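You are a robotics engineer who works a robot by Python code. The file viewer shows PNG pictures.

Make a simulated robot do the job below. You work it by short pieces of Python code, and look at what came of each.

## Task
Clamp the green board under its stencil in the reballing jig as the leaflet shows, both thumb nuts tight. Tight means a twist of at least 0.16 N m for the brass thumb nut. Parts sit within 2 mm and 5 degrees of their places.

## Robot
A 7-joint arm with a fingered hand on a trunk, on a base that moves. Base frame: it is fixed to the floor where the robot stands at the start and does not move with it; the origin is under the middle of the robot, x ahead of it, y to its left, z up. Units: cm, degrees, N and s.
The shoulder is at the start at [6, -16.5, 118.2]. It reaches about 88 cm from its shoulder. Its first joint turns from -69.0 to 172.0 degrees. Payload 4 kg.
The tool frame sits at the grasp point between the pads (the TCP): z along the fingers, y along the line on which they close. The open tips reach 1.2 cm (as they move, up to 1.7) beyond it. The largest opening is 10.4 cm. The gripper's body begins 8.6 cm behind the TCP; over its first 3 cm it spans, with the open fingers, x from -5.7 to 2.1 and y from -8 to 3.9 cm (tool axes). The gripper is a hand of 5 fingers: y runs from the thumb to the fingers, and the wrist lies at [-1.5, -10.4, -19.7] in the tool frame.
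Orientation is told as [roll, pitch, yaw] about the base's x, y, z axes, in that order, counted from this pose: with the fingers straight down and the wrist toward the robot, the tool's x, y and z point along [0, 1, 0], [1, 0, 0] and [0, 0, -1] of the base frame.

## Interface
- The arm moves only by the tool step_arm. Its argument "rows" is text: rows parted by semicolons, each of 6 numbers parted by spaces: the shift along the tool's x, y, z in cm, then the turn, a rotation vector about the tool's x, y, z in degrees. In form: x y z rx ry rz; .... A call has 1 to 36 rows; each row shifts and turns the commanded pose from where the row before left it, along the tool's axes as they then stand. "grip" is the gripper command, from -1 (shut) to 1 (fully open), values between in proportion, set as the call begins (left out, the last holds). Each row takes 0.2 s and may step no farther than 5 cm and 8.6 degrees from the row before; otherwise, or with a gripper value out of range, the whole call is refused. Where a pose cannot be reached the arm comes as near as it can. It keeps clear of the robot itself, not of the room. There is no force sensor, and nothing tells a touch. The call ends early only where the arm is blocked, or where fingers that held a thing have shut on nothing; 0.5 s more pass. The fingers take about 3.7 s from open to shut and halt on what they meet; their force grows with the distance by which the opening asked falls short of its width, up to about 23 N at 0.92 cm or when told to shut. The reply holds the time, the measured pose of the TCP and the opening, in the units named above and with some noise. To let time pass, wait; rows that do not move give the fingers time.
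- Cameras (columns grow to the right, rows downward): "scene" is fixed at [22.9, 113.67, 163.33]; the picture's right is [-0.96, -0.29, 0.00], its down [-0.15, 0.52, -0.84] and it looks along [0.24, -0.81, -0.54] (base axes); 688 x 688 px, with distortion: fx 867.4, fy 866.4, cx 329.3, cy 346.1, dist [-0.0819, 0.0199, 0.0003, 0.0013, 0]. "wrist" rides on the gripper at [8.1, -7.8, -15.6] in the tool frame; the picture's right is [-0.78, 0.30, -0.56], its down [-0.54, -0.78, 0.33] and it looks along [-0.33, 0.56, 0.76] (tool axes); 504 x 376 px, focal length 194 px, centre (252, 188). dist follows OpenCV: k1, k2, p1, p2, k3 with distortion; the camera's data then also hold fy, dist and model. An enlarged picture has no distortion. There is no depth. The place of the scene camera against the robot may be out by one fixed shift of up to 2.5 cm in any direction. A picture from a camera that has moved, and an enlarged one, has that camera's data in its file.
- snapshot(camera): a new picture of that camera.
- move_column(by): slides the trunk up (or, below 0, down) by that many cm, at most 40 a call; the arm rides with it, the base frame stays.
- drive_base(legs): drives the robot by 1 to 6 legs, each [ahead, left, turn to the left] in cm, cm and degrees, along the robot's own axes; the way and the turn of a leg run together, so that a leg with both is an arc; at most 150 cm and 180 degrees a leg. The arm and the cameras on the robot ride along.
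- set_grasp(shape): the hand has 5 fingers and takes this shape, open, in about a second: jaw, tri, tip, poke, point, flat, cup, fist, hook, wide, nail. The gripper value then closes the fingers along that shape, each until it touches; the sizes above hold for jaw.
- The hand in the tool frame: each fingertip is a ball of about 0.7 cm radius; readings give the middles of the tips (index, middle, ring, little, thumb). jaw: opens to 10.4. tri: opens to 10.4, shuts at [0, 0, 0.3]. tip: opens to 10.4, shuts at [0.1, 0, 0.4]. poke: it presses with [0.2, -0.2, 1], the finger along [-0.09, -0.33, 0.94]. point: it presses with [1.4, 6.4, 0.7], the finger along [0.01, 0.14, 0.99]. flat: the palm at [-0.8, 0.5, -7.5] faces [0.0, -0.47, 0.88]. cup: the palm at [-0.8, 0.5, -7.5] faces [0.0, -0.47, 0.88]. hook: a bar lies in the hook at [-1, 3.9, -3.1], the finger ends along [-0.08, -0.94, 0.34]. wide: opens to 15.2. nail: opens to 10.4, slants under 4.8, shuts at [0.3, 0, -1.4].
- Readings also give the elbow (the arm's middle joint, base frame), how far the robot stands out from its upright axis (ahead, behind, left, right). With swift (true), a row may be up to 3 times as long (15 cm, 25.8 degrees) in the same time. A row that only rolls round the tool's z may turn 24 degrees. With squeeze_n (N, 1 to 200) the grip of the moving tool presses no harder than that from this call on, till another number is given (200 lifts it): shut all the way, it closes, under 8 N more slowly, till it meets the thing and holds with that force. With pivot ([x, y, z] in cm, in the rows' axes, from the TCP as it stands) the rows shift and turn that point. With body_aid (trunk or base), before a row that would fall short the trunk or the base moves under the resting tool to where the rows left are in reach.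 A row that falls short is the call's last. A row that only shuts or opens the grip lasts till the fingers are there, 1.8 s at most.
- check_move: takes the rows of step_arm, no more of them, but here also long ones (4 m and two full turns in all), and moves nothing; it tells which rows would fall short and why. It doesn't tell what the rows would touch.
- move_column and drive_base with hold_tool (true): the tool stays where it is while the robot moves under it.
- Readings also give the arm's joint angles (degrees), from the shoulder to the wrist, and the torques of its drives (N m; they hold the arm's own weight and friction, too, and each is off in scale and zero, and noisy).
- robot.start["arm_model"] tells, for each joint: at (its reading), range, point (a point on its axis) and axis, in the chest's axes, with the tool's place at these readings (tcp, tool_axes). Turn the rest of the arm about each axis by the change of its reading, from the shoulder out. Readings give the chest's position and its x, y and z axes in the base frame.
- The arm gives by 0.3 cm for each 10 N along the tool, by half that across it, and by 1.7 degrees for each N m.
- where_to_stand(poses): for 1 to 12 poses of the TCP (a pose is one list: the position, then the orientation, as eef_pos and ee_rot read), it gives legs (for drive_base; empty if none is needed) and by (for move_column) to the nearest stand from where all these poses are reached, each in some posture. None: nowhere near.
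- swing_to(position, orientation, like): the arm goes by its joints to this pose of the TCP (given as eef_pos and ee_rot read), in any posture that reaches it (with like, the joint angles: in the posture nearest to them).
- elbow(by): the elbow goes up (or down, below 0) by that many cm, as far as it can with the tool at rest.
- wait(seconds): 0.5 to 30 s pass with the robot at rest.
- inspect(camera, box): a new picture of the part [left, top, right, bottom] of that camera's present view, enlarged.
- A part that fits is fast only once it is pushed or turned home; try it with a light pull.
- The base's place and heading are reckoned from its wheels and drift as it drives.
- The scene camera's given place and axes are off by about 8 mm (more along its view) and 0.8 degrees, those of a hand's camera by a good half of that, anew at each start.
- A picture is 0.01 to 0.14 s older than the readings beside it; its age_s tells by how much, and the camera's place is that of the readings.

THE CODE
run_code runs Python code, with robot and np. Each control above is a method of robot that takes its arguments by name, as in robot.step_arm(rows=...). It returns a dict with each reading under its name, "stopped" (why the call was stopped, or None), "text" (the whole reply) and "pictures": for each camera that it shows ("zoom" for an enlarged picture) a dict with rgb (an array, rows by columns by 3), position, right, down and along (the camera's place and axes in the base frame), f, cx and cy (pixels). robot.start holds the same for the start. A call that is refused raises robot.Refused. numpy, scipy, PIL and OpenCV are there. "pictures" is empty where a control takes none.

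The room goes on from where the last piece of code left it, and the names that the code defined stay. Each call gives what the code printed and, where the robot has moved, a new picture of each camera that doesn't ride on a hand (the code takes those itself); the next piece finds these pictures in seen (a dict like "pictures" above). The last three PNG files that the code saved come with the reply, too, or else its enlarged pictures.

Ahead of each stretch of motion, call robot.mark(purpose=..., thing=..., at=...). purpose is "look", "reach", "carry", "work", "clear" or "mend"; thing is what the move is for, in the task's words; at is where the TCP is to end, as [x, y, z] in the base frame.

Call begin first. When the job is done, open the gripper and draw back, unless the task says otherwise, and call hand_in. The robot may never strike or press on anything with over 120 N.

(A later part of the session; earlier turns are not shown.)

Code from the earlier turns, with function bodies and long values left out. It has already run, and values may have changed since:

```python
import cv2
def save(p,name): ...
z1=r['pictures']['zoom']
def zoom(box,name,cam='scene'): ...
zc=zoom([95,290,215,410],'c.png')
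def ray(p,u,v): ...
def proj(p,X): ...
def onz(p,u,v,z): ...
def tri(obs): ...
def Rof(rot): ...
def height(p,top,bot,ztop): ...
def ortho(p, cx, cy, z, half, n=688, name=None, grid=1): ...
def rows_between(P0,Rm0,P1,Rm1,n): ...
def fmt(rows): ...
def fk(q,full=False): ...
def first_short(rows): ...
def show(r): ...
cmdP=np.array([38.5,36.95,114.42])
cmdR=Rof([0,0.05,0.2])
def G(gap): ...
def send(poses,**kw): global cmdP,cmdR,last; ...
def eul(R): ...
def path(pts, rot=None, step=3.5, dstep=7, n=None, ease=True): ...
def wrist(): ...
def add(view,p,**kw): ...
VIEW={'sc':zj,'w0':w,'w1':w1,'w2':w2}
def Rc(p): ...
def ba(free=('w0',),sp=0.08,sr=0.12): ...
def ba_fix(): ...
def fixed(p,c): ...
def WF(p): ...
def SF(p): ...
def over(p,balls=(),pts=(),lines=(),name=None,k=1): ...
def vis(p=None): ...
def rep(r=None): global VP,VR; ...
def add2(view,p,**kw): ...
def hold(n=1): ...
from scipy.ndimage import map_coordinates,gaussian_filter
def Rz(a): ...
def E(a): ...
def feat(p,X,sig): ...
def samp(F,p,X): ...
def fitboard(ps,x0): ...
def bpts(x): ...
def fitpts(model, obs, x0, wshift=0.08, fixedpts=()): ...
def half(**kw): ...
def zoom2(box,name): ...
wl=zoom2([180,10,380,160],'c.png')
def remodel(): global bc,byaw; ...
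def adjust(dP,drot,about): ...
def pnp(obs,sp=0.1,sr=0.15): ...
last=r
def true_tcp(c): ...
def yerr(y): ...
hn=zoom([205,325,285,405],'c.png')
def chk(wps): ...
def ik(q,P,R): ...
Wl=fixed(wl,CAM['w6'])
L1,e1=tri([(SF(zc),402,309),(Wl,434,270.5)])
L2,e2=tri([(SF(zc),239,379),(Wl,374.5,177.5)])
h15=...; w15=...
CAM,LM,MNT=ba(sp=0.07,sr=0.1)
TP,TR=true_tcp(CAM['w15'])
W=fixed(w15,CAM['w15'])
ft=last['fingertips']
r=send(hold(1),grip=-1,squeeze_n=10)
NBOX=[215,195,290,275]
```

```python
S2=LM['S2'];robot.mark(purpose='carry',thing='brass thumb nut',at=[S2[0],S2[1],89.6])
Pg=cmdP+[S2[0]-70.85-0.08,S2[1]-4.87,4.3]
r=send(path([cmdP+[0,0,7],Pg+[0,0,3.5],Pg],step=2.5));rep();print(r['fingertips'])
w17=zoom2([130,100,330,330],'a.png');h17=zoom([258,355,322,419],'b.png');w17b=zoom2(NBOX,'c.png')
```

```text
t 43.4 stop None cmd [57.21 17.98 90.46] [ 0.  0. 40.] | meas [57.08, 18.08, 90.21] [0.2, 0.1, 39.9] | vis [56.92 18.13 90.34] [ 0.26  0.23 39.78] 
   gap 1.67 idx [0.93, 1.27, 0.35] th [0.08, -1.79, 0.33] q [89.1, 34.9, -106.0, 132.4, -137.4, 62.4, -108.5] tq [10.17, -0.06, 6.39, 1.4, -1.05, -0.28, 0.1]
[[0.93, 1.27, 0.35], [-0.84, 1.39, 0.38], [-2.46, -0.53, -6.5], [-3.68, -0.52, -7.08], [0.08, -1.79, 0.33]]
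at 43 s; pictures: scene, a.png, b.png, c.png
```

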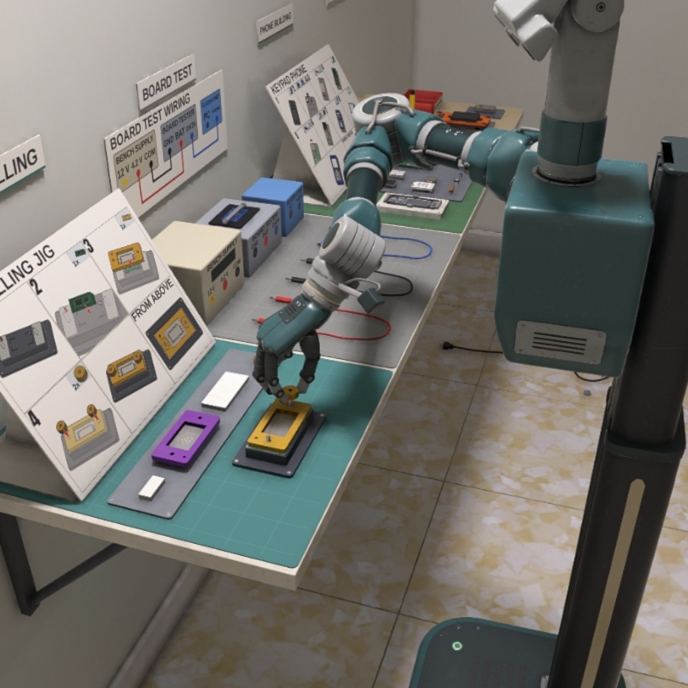

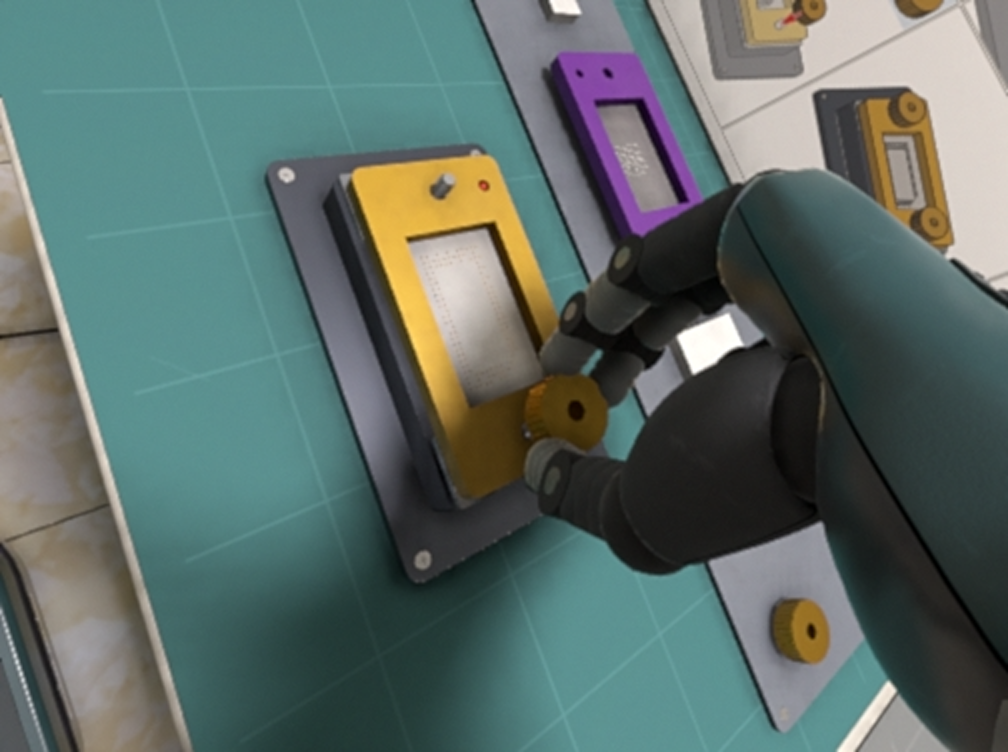

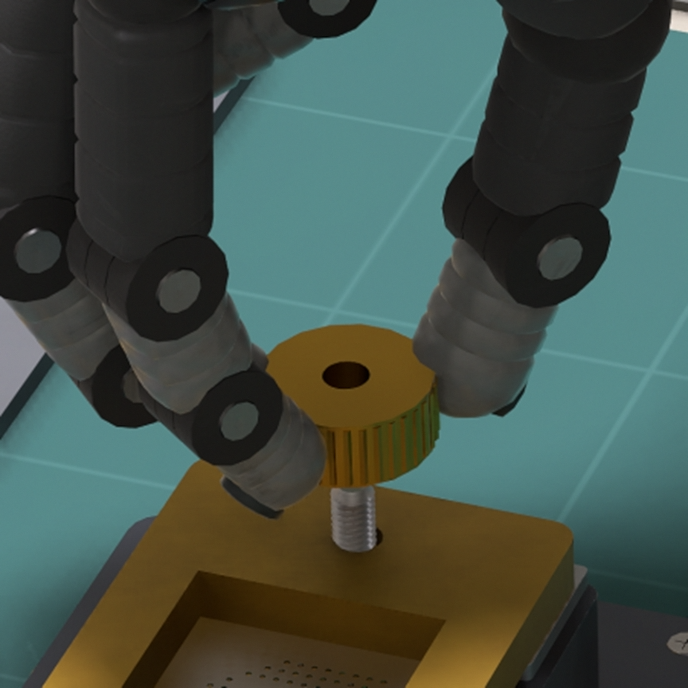

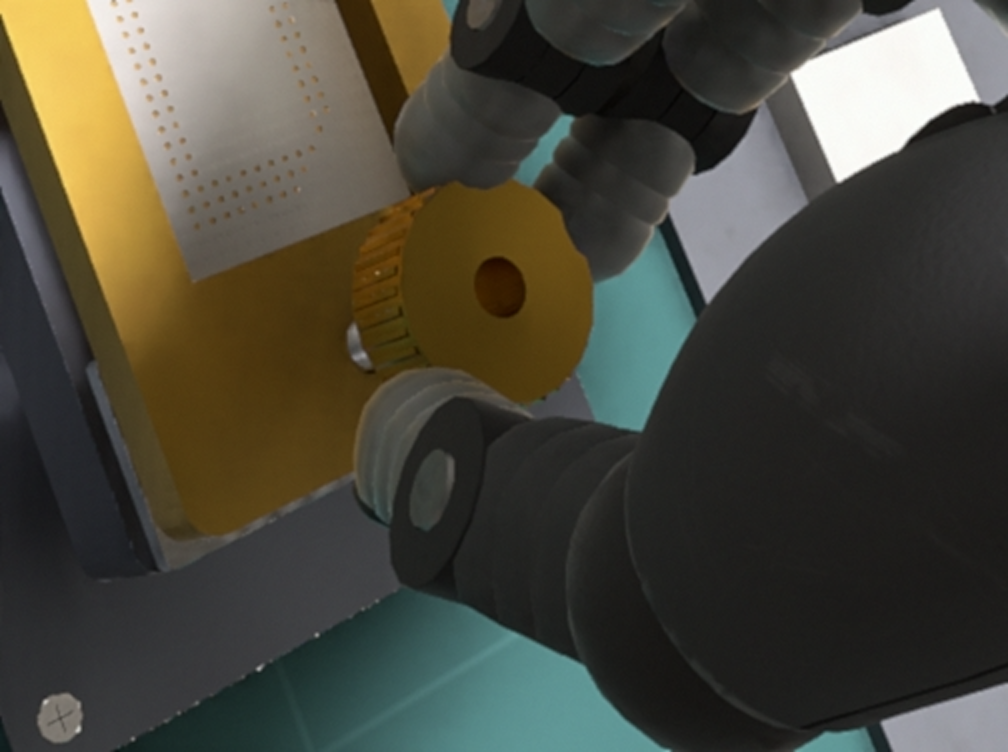

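```python
c17=pnp([(w17,half(B=(286,175),C=(422.5,560),S1=(449,179),PK=(580,73),P1=(608,73),NB=(812,631))),(w17b,half(C=(60,717)))],sp=0.07,sr=0.1)
Xn,e=tri([(SF(h17),346,375),(fixed(w17b,c17),249.7,143.4)]);TP,TR=true_tcp(c17)
print(Xn,e,Xn-S2,'TCP',TP,'in hand',TR.T@(Xn-TP))
def ring(X,rad=1.225,R=np.eye(3),n=36): return [X+R@[rad*np.cos(t),rad*np.sin(t),0] for t in np.linspace(0,2*np.pi,n,endpoint=False)]
def nutpts(X,R=np.eye(3)): return ring(X,R=R)+ring(X-R@[0,0,1.02],R=R)+ring(X,0.32,R,12)
over(SF(h17),pts=nutpts(Xn),name='b.png');over(fixed(w17b,c17),pts=nutpts(Xn)+ring(S2-[0,0,0.85],0.3,n=12),name='a.png',k=2);
```

```text
pnp [ 0.11  0.02 -0.04 -0.01 -0.06 -0.01] 0.51
[57.04 18.12 90.21] [0.0, 0.0] [0.   0.11 1.87] TCP [57.05 18.14 90.32] in hand [-0.01 -0.03  0.11]
at 43 s; pictures: b.png, a.png
```

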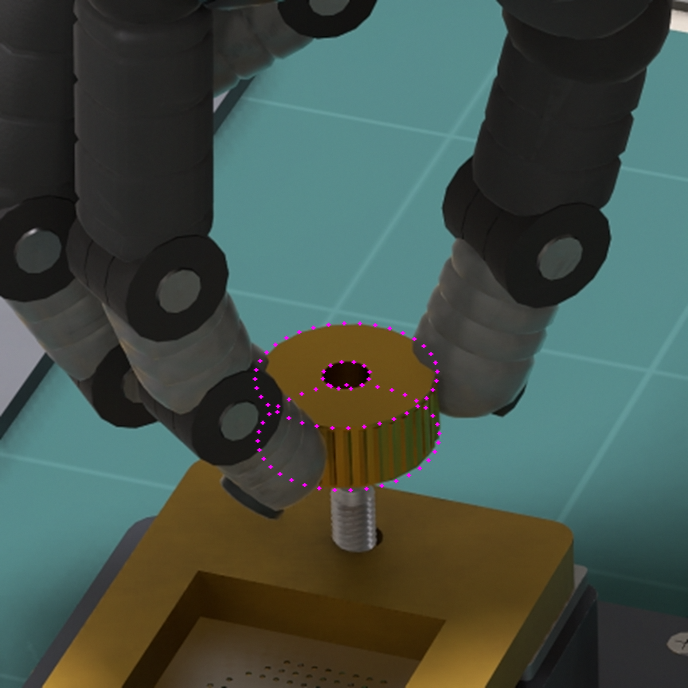

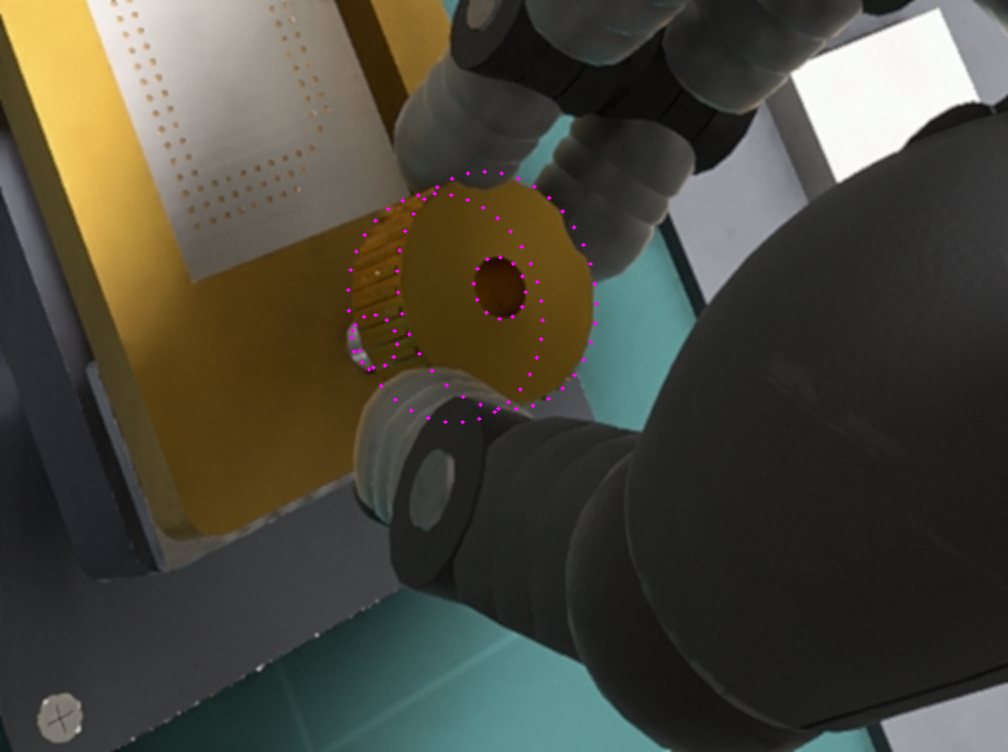

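```python
def hole(p,X):
    im=p['rgb'].astype(float);u,v=proj(p,X);sc=p['f']/np.linalg.norm(X-p['position']);rr=int(0.75*sc)
    u0,v0=int(u)-rr,int(v)-rr;g=gaussian_filter(im[v0:v0+2*rr,u0:u0+2*rr,1],1)
    m=(g<0.72*np.median(g)).astype(np.uint8);n,l,st,ce=cv2.connectedComponentsWithStats(m)
    c=[i for i in range(1,n) if st[i,4]>0.03*sc*sc and st[i,0]>0 and st[i,1]>0 and st[i,0]+st[i,2]<2*rr and st[i,1]+st[i,3]<2*rr]
    if not c: return None
    i=min(c,key=lambda i:np.linalg.norm(ce[i]-rr));h=cv2.convexHull(np.argwhere(l==i)[:,::-1].astype(np.int32));M=cv2.moments(h)
    return np.array([u0+M['m10']/M['m00'],v0+M['m01']/M['m00']])
def nutz(p,S,z):
    p=SF(p);uv=hole(p,np.r_[S[:2],z])
    if uv is None: print('no hole');return None
    zs=np.arange(88,91,0.002);P=proj(p,np.c_[np.tile(S[:2],(len(zs),1)),zs]);i=np.argmin(abs(P[:,1]-uv[1]))
    print('nut uv',uv,'top z %.3f'%zs[i],'side px %.1f'%(uv[0]-P[i,0]));return zs[i]
SBOX=[258,365,322,429]
nutz(h17,S2,90.2)
P=cmdP+[0,-0.11,0]
r=send([(P+[0,0,-d],cmdR) for d in(0.25,0.5,0.72,0.9)]);rep()
h18=zoom(SBOX,'b.png');w18=zoom2(NBOX,'a.png');nutz(h18,S2,89.3)
```

```text
nut uv [345.61 374.89] top z 90.140 side px -3.2
t 44.5 stop None cmd [57.21 17.87 89.56] [ 0.  0. 40.] | meas [56.97, 17.97, 89.37] [0.2, 0.1, 39.9] | vis [57.13 18.04 89.53] [ 0.26  0.02 39.82] 
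   gap 1.7 idx [0.93, 1.42, 0.39] th [0.08, -1.79, 0.33] q [87.9, 35.1, -106.7, 132.1, -139.2, 62.0, -108.4] tq [9.93, 0.93, 5.84, 1.52, -0.86, -0.23, -0.04]
nut uv [352.08 316.28] top z 89.336 side px 1.4
at 45 s; pictures: scene, b.png, a.png
```

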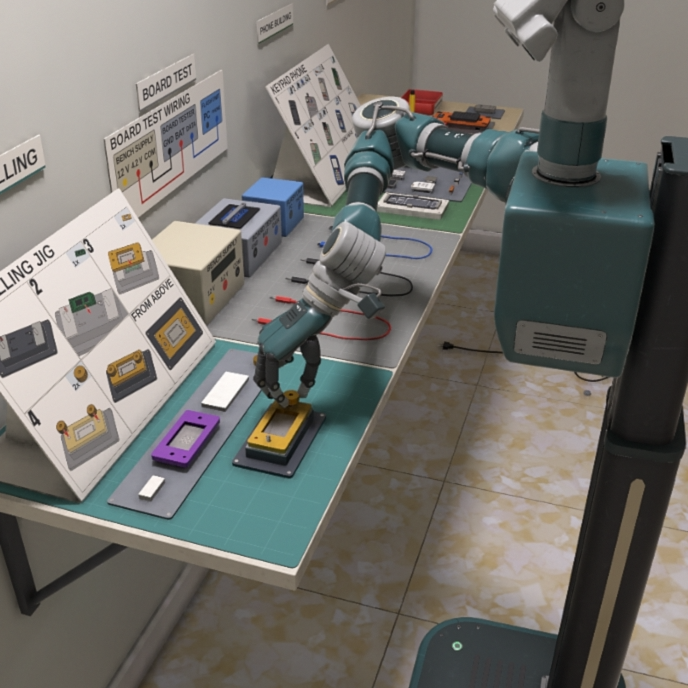

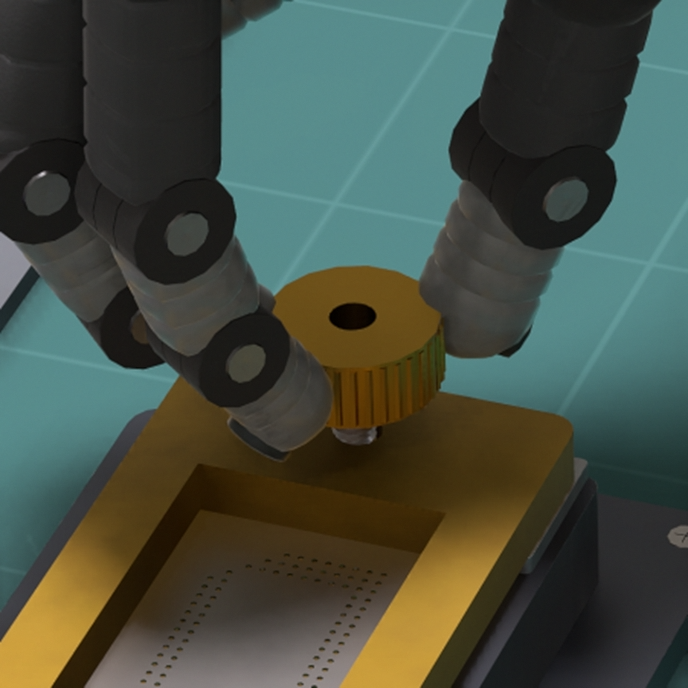

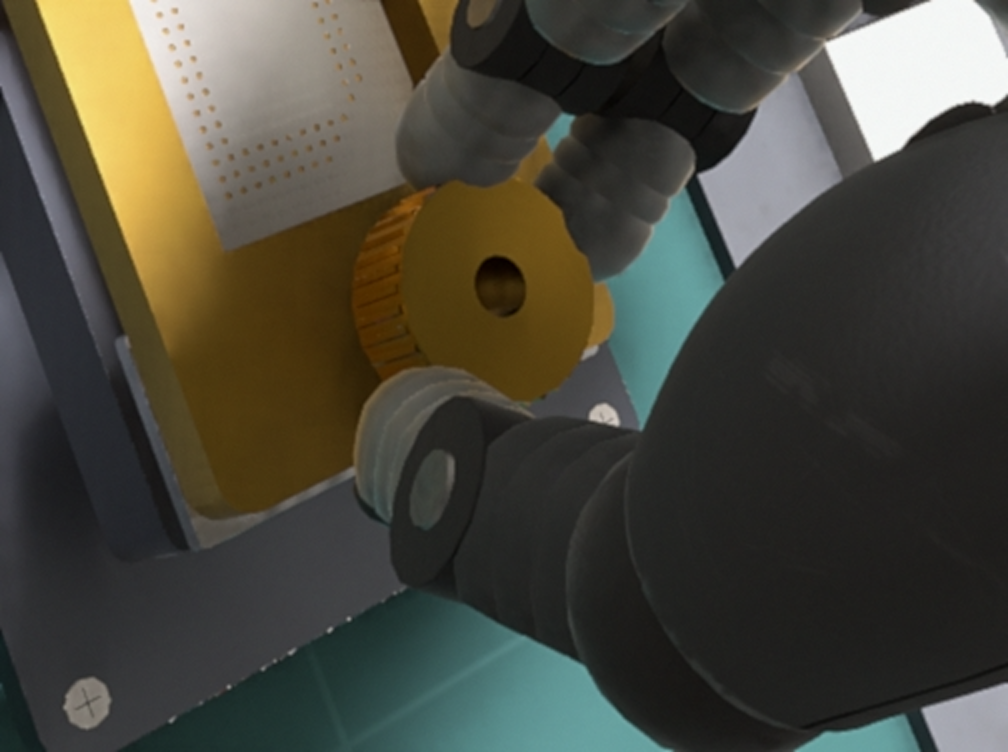

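```python
r=send([(cmdP+[0,0,-d],cmdR) for d in(0.15,0.28)]);rep()
h19=zoom(SBOX,'b.png');w19=zoom2(NBOX,'a.png');nutz(h19,S2,89.1)
```

```text
t 45.4 stop None cmd [57.21 17.87 89.28] [ 0.  0. 40.] | meas [57.03, 17.95, 89.21] [0.2, 0.0, 39.9] | vis [56.92 17.91 89.3 ] [ 0.12 -0.03 39.91] 
   gap 1.71 idx [0.93, 1.42, 0.39] th [0.04, -1.61, 0.31] q [87.5, 35.1, -106.8, 132.0, -139.7, 61.9, -108.3] tq [9.53, 0.09, 4.78, 1.47, -0.17, 0.02, -0.05]
nut uv [350.04 328.53] top z 89.134 side px -1.1
at 45 s; pictures: scene, b.png, a.png
```

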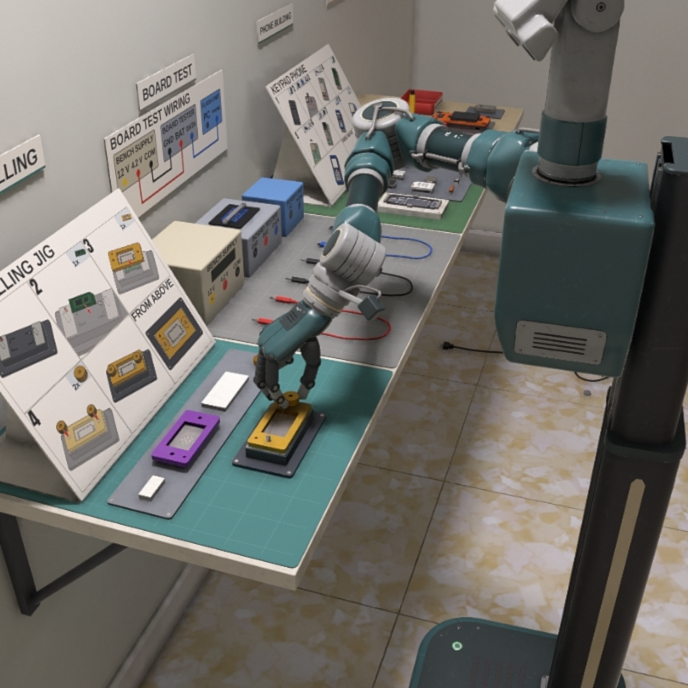

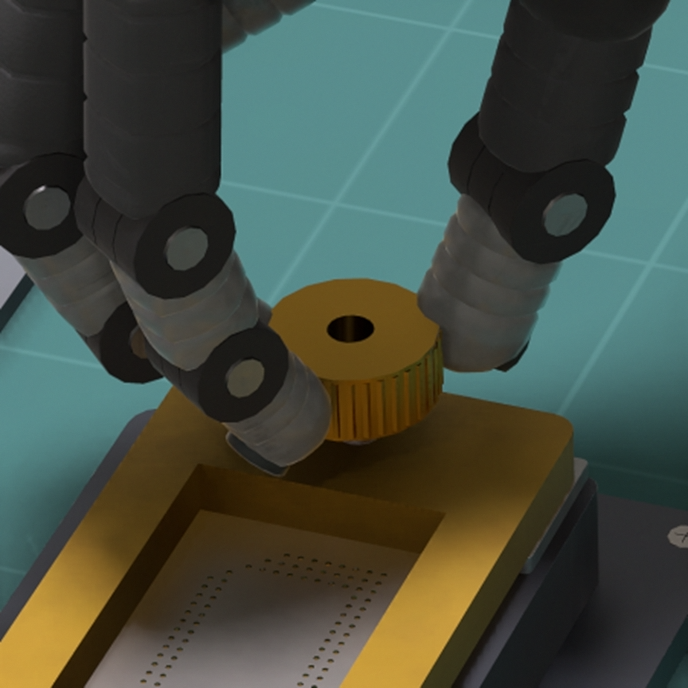

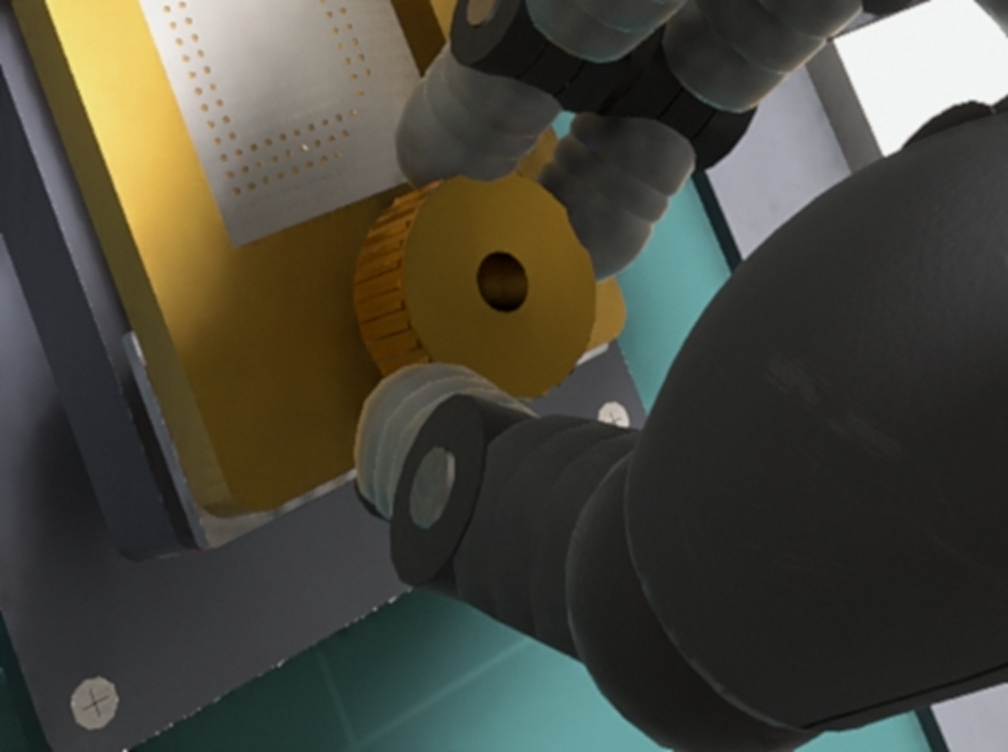

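```python
robot.mark(purpose='work',thing='brass thumb nut',at=[S2[0],S2[1],88.9])
YAW=40.
def turn(to,dz=0,vmax=15,dxy=(0,0),**kw):
    global YAW
    d=to-YAW;n=1
    while True:
        v=np.minimum(1,np.minimum(np.arange(1,n+1),np.arange(n,0,-1))/3.)
        if v.sum()*vmax>=abs(d): break
        n+=1
    u=np.cumsum(v)/v.sum()
    r=send([(cmdP+np.array([dxy[0],dxy[1],dz])*a,Rof([0,0,YAW+d*a])) for a in u],**kw);YAW=to;return r
try:
    r=turn(-80,dz=-0.03)
except robot.Refused as ex:
    print('refused',ex);r=turn(-80)
rep()
h20=zoom(SBOX,'b.png');w20=zoom2(NBOX,'a.png');nutz(h20,S2,89.1)
```

```text
t 47.9 stop None cmd [57.21 17.87 89.25] [  0.   0. -80.] | meas [57.01, 17.97, 89.21] [-0.3, -0.2, -80.0] | vis [57.13 17.96 89.21] [ -0.24  -0.18 -79.99] 
   gap 1.64 idx [0.93, 1.34, 0.4] th [-0.01, -1.78, 0.37] q [86.3, 3.3, -103.0, 103.3, -95.8, 115.3, 1.3] tq [11.47, -0.51, 5.74, 0.63, 0.5, 0.84, 0.0]
no hole
at 48 s; pictures: scene, b.png, a.png
```

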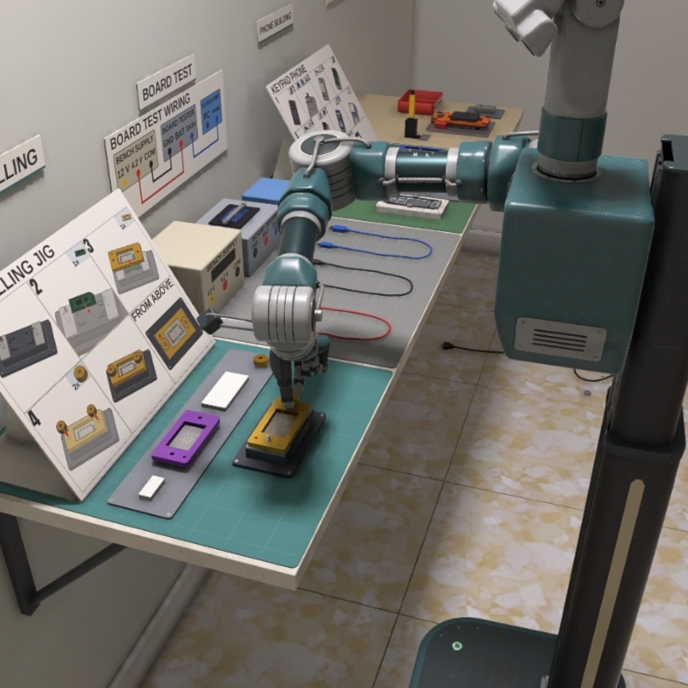

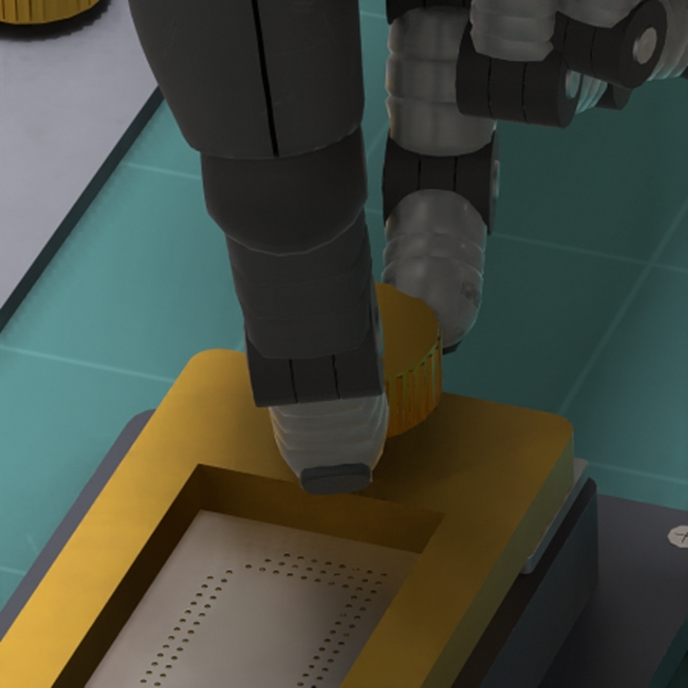

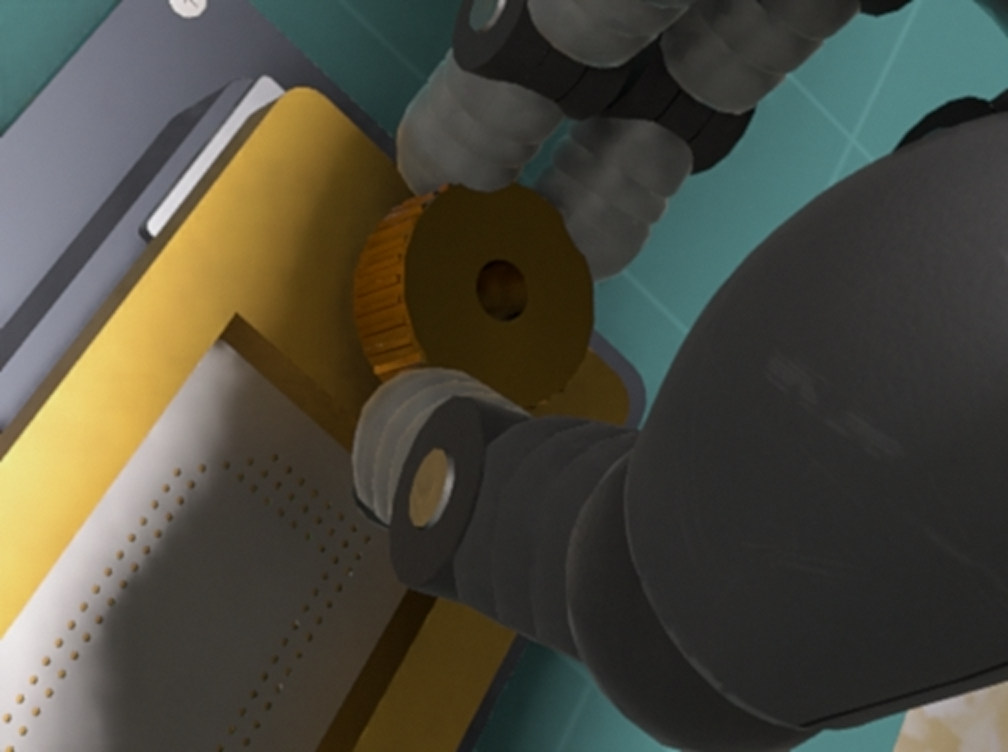

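```python
print(first_short([[0,0,0,0,0,15]]*10+[[0,0,0,0,0,-20]]*14))
r=turn(-230,dz=-0.04);rep()
h21=zoom(SBOX,'b.png');w21=zoom2(NBOX,'a.png');nutz(h21,S2,89.1)
```

```text
(None, '')
t 50.7 stop None cmd [57.21 17.87 89.21] [  0.   0. 130.] | meas [57.0, 17.95, 89.1] [0.0, -0.3, 130.0] | vis [56.75 17.83 89.18] [  0.08  -0.29 130.04] 
   gap 1.56 idx [0.93, 1.34, 0.4] th [0.02, -1.79, 0.27] q [89.5, 29.6, -106.4, 102.8, -57.5, 56.9, 108.0] tq [12.52, 0.91, 6.08, 0.42, 0.3, 0.24, 0.09]
no hole
at 51 s; pictures: scene, b.png, a.png
```

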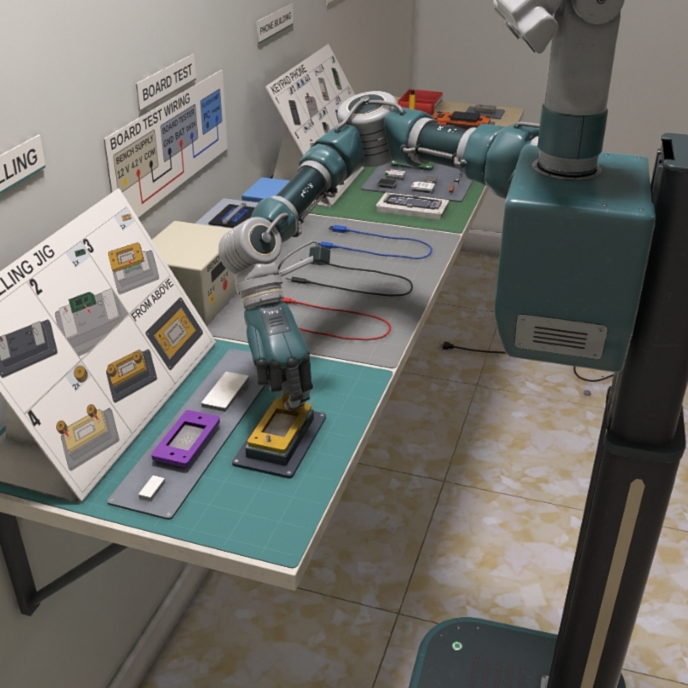

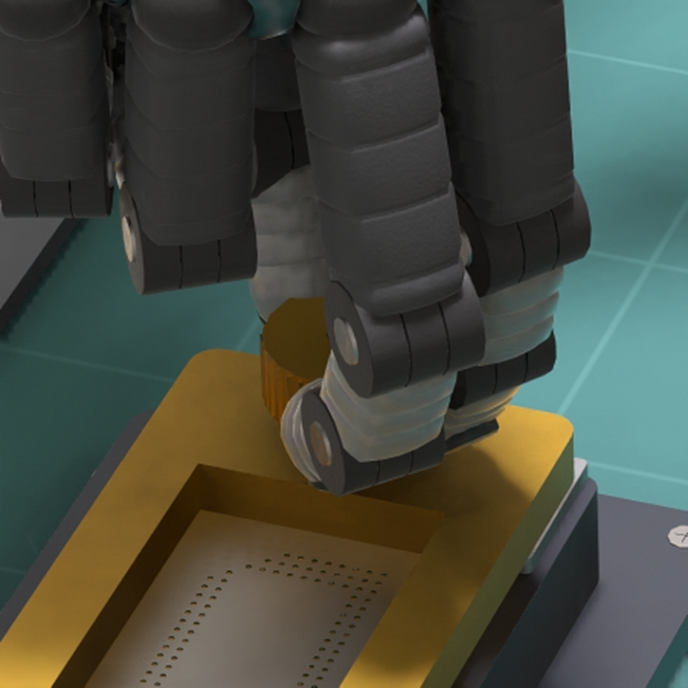

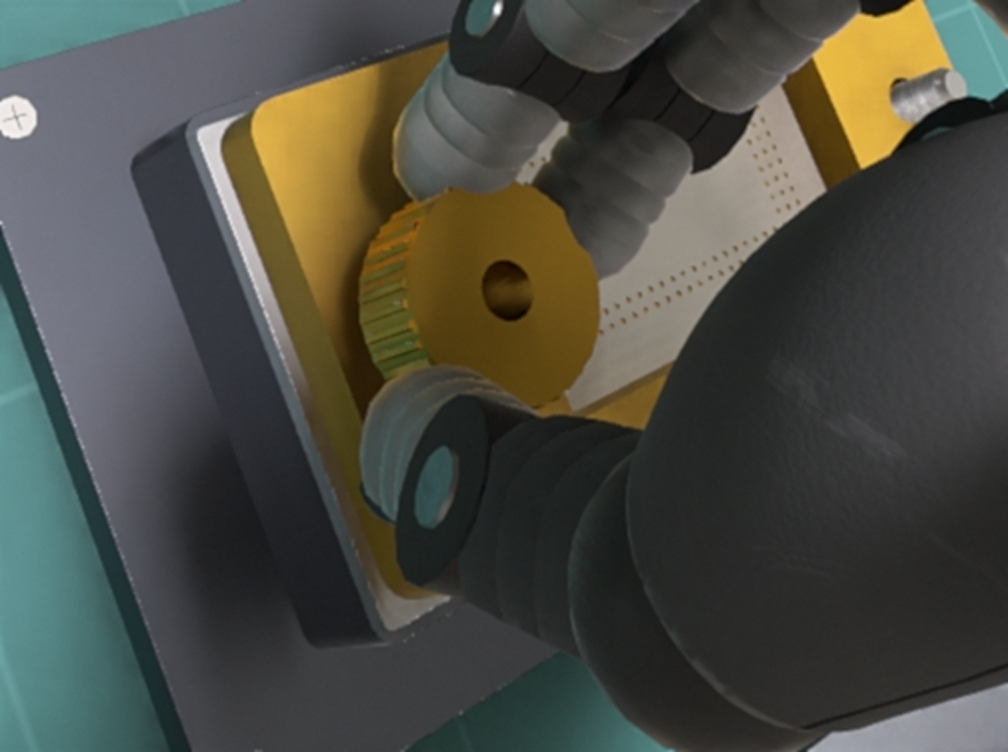

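```python
r=send(hold(1),grip=G(3.5));rep()
r=turn(40,vmax=20);rep()
h22=zoom(SBOX,'b.png');w22=zoom2(NBOX,'a.png');nutz(h22,S2,89.05);print(r['chest position'])
```

```text
t 52.2 stop None cmd [57.21 17.87 89.21] [  0.   0. 130.] | meas [57.05, 17.78, 89.14] [-0.1, -0.3, 130.2] | vis [56.99 17.76 89.21] [ -0.07  -0.28 130.19] 
   gap 3.66 idx [0.91, 2.57, 0.32] th [-0.05, -2.49, 0.32] q [89.5, 29.6, -106.4, 102.8, -57.5, 56.9, 107.9] tq [12.28, -0.68, 7.08, 0.59, 0.8, -0.24, 0.03]
t 55.9 stop None cmd [57.21 17.87 89.21] [ 0.  0. 40.] | meas [57.0, 17.83, 89.05] [-0.1, 0.1, 40.2] | vis [57.   18.01 89.2 ] [ 0.02  0.15 40.26] 
   gap 3.65 idx [0.91, 2.57, 0.32] th [-0.05, -2.49, 0.32] q [104.8, 27.2, -125.6, 131.6, -143.4, 50.4, -91.4] tq [10.85, -0.81, 5.44, 0.03, -0.75, -0.04, 0.0]
nut uv [350.09 332.99] top z 89.060 side px -1.2
[17.91, 13.32, 118.42]
at 56 s; pictures: scene, b.png, a.png
```

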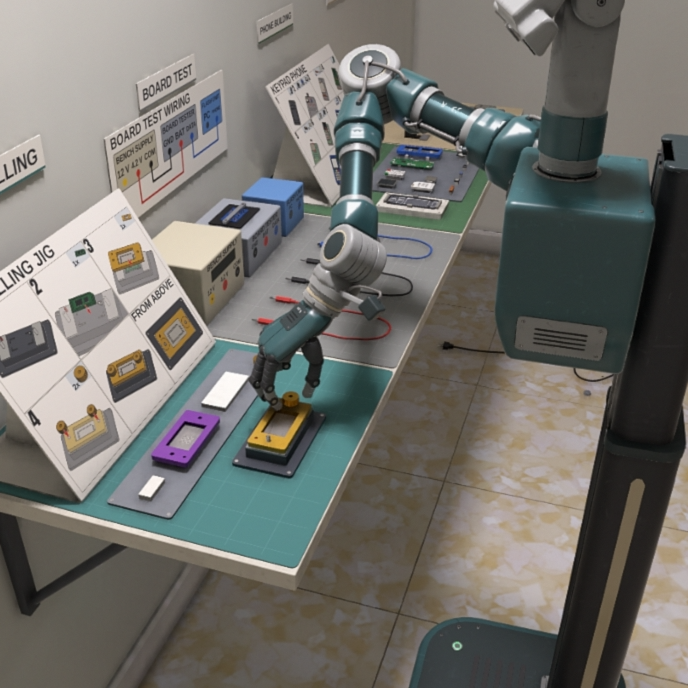

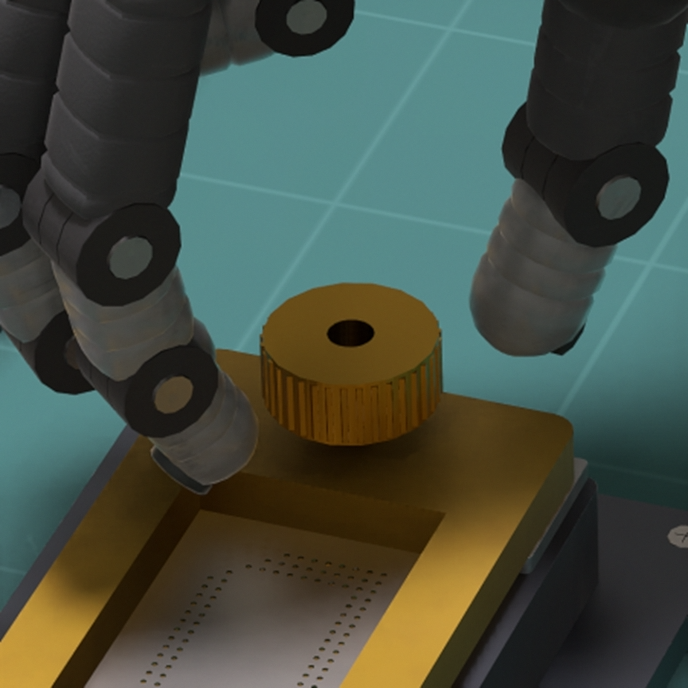

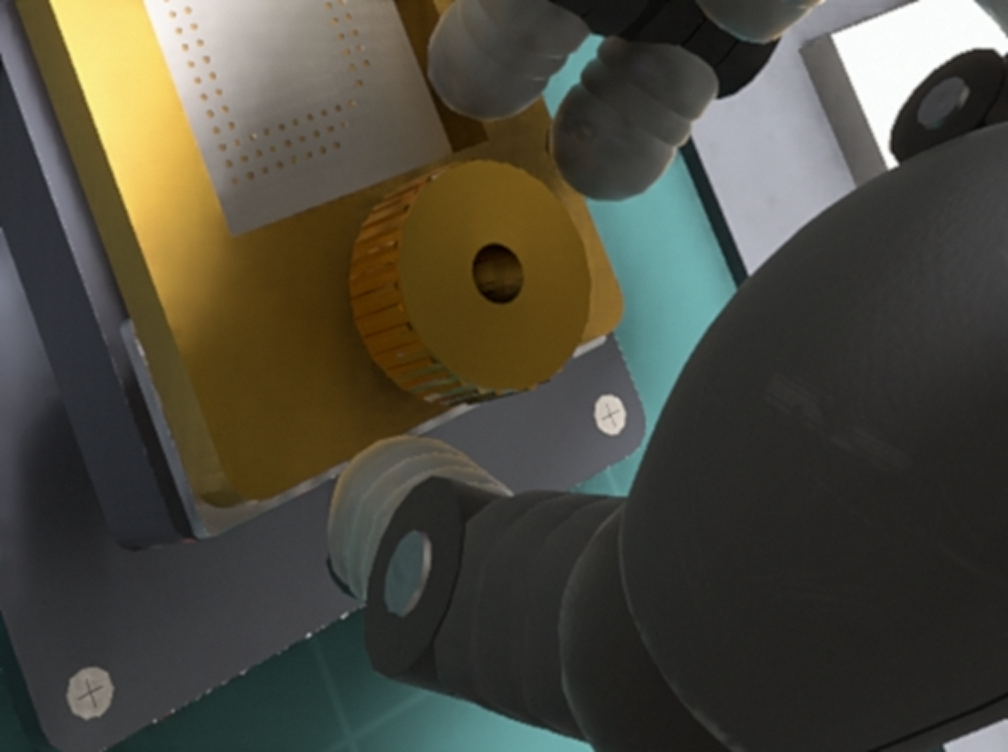

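```python
def okroll(*tos):
    rows=[];y=YAW
    for t in tos:
        n=int(np.ceil(abs(t-y)/20));rows+=[[0,0,0,0,0,-(t-y)/n]]*n;y=t
    k=first_short(rows)
    if k[0]: print('check',k)
    return k[0] is None
def stroke(S,z,end=-250,back=50,sq=10,dxy=(0,0)):
    global we
    assert okroll(end,back)
    r=send(hold(1),grip=-1,squeeze_n=sq);rep();assert 1.2<r['finger_gap']<2.2
    ws=zoom2(NBOX,'a.png')
    r=turn(end,dz=(end-YAW)/3600,dxy=dxy);rep();assert not r['stopped']
    we=zoom2(NBOX,'c.png')
    r=send(hold(1),grip=G(3.5));assert r['finger_gap']>3.2
    r=turn(back,vmax=20);rep()
    h=zoom(SBOX,'b.png');return nutz(h,S,z)
nz=stroke(S2,89.0,dxy=(0.0,0.07))
```

```text
t 57.6 stop None cmd [57.21 17.87 89.21] [ 0.  0. 40.] | meas [57.04, 17.85, 89.02] [0.0, 0.2, 40.1] | vis [57.02 18.02 89.17] [ 0.07  0.11 40.08] 
   gap 1.84 idx [0.91, 1.41, 0.43] th [-0.02, -1.77, 0.19] q [104.7, 27.3, -125.6, 131.6, -143.4, 50.5, -91.2] tq [10.87, 0.64, 5.85, 0.92, -0.85, 0.1, 0.0]
t 62.4 stop None cmd [57.21 17.94 89.13] [  0.   0. 110.] | meas [56.97, 17.88, 89.03] [0.4, -0.5, 109.7] | vis [57.   17.99 89.2 ] [  0.44  -0.49 109.75] 
   gap 1.77 idx [0.91, 1.32, 0.44] th [0.02, -1.67, 0.25] q [97.3, 32.4, -116.0, 110.5, -60.3, 39.0, 127.7] tq [12.24, 0.69, 7.35, -0.17, 0.48, -0.38, 0.04]
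t 67.8 stop None cmd [57.21 17.94 89.13] [ 0.  0. 50.] | meas [57.02, 17.83, 89.04] [0.1, 0.0, 50.2] | vis [57.   17.93 89.06] [ 0.22  0.05 50.19] 
   gap 3.37 idx [0.8, 2.54, 0.44] th [0.0, -2.51, 0.32] q [104.5, 30.2, -125.4, 130.0, -140.4, 42.2, -104.7] tq [10.07, 0.12, 5.78, 0.21, -0.69, -0.28, 0.09]
nut uv [350.38 337.61] top z 88.984 side px -1.1
at 68 s; pictures: scene, a.png, c.png, b.png
```

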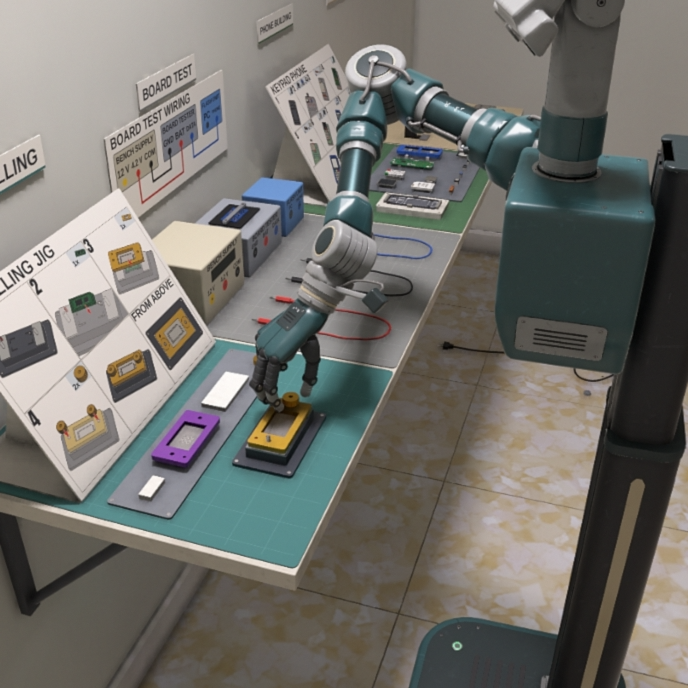

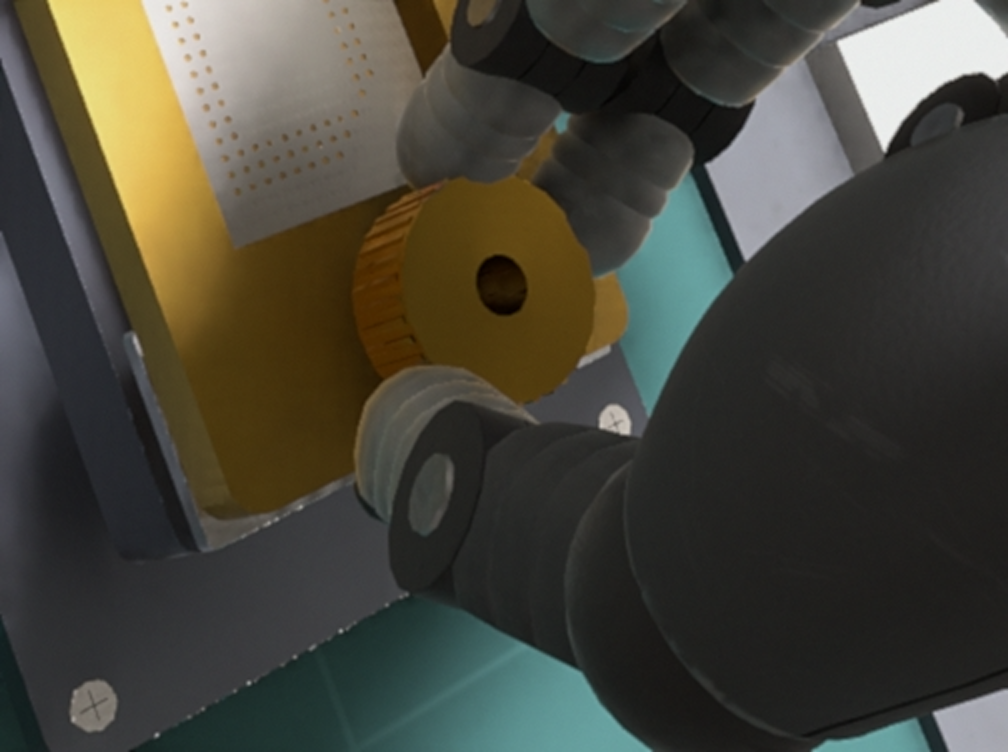

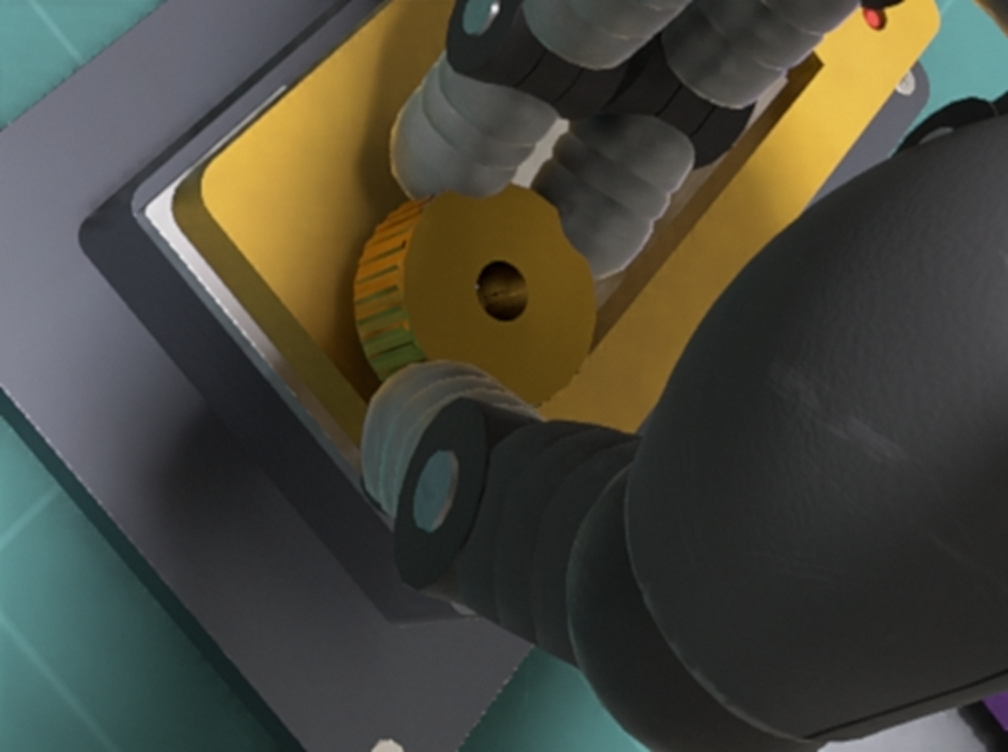

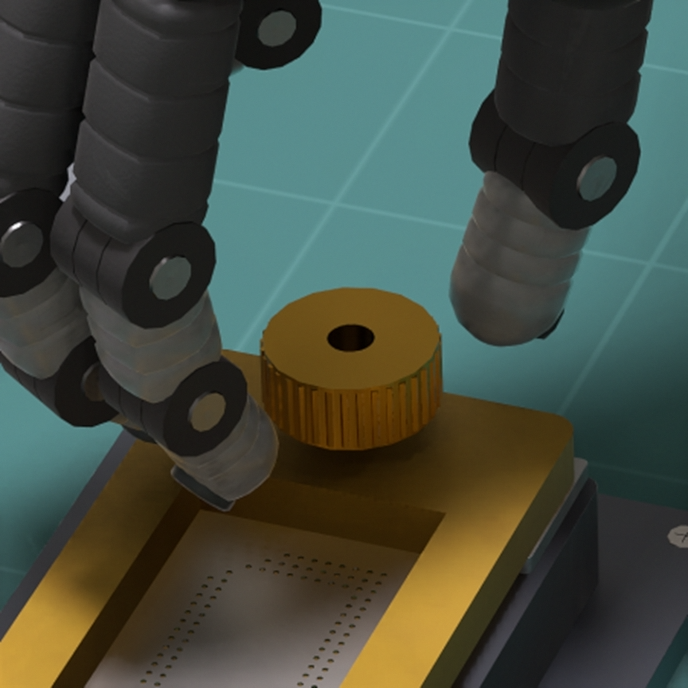

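```python
nz=stroke(S2,88.9)
```

```text
t 69.5 stop None cmd [57.21 17.94 89.13] [ 0.  0. 50.] | meas [56.96, 17.86, 89.09] [0.3, 0.0, 49.7] | vis [56.98 17.87 89.04] [ 0.45  0.06 49.88] 
   gap 1.46 idx [0.88, 1.49, 0.43] th [-0.13, -1.68, 0.29] q [104.4, 30.3, -125.4, 130.0, -140.4, 42.2, -104.5] tq [11.05, -1.23, 6.46, -0.32, -0.91, -0.49, 0.05]
t 74.3 stop None cmd [57.21 17.94 89.05] [  0.   0. 110.] | meas [57.08, 17.97, 89.2] [0.2, 0.0, 109.8] | vis [57.09 17.87 89.17] [  0.31   0.01 109.75] 
   gap 1.16 idx [0.82, 1.48, 0.52] th [-0.15, -1.62, 0.35] q [96.3, 32.6, -114.5, 110.4, -62.2, 40.2, 129.0] tq [11.66, -0.16, 6.42, 2.25, 1.28, 0.19, 0.24]
t 79.9 stop None cmd [57.21 17.94 89.05] [ 0.  0. 50.] | meas [56.95, 17.87, 89.2] [0.0, -0.1, 50.0] | vis [56.87 17.89 89.25] [ 0.1  -0.01 49.88] 
   gap 3.69 idx [0.9, 2.48, 0.31] th [0.06, -2.54, 0.36] q [103.6, 30.6, -124.7, 130.1, -140.6, 42.9, -105.1] tq [9.95, 0.43, 5.53, 0.01, -0.86, -0.31, 0.08]
nut uv [350.52 342.56] top z 88.900 side px -1.2
at 80 s; pictures: scene, a.png, c.png, b.png
```

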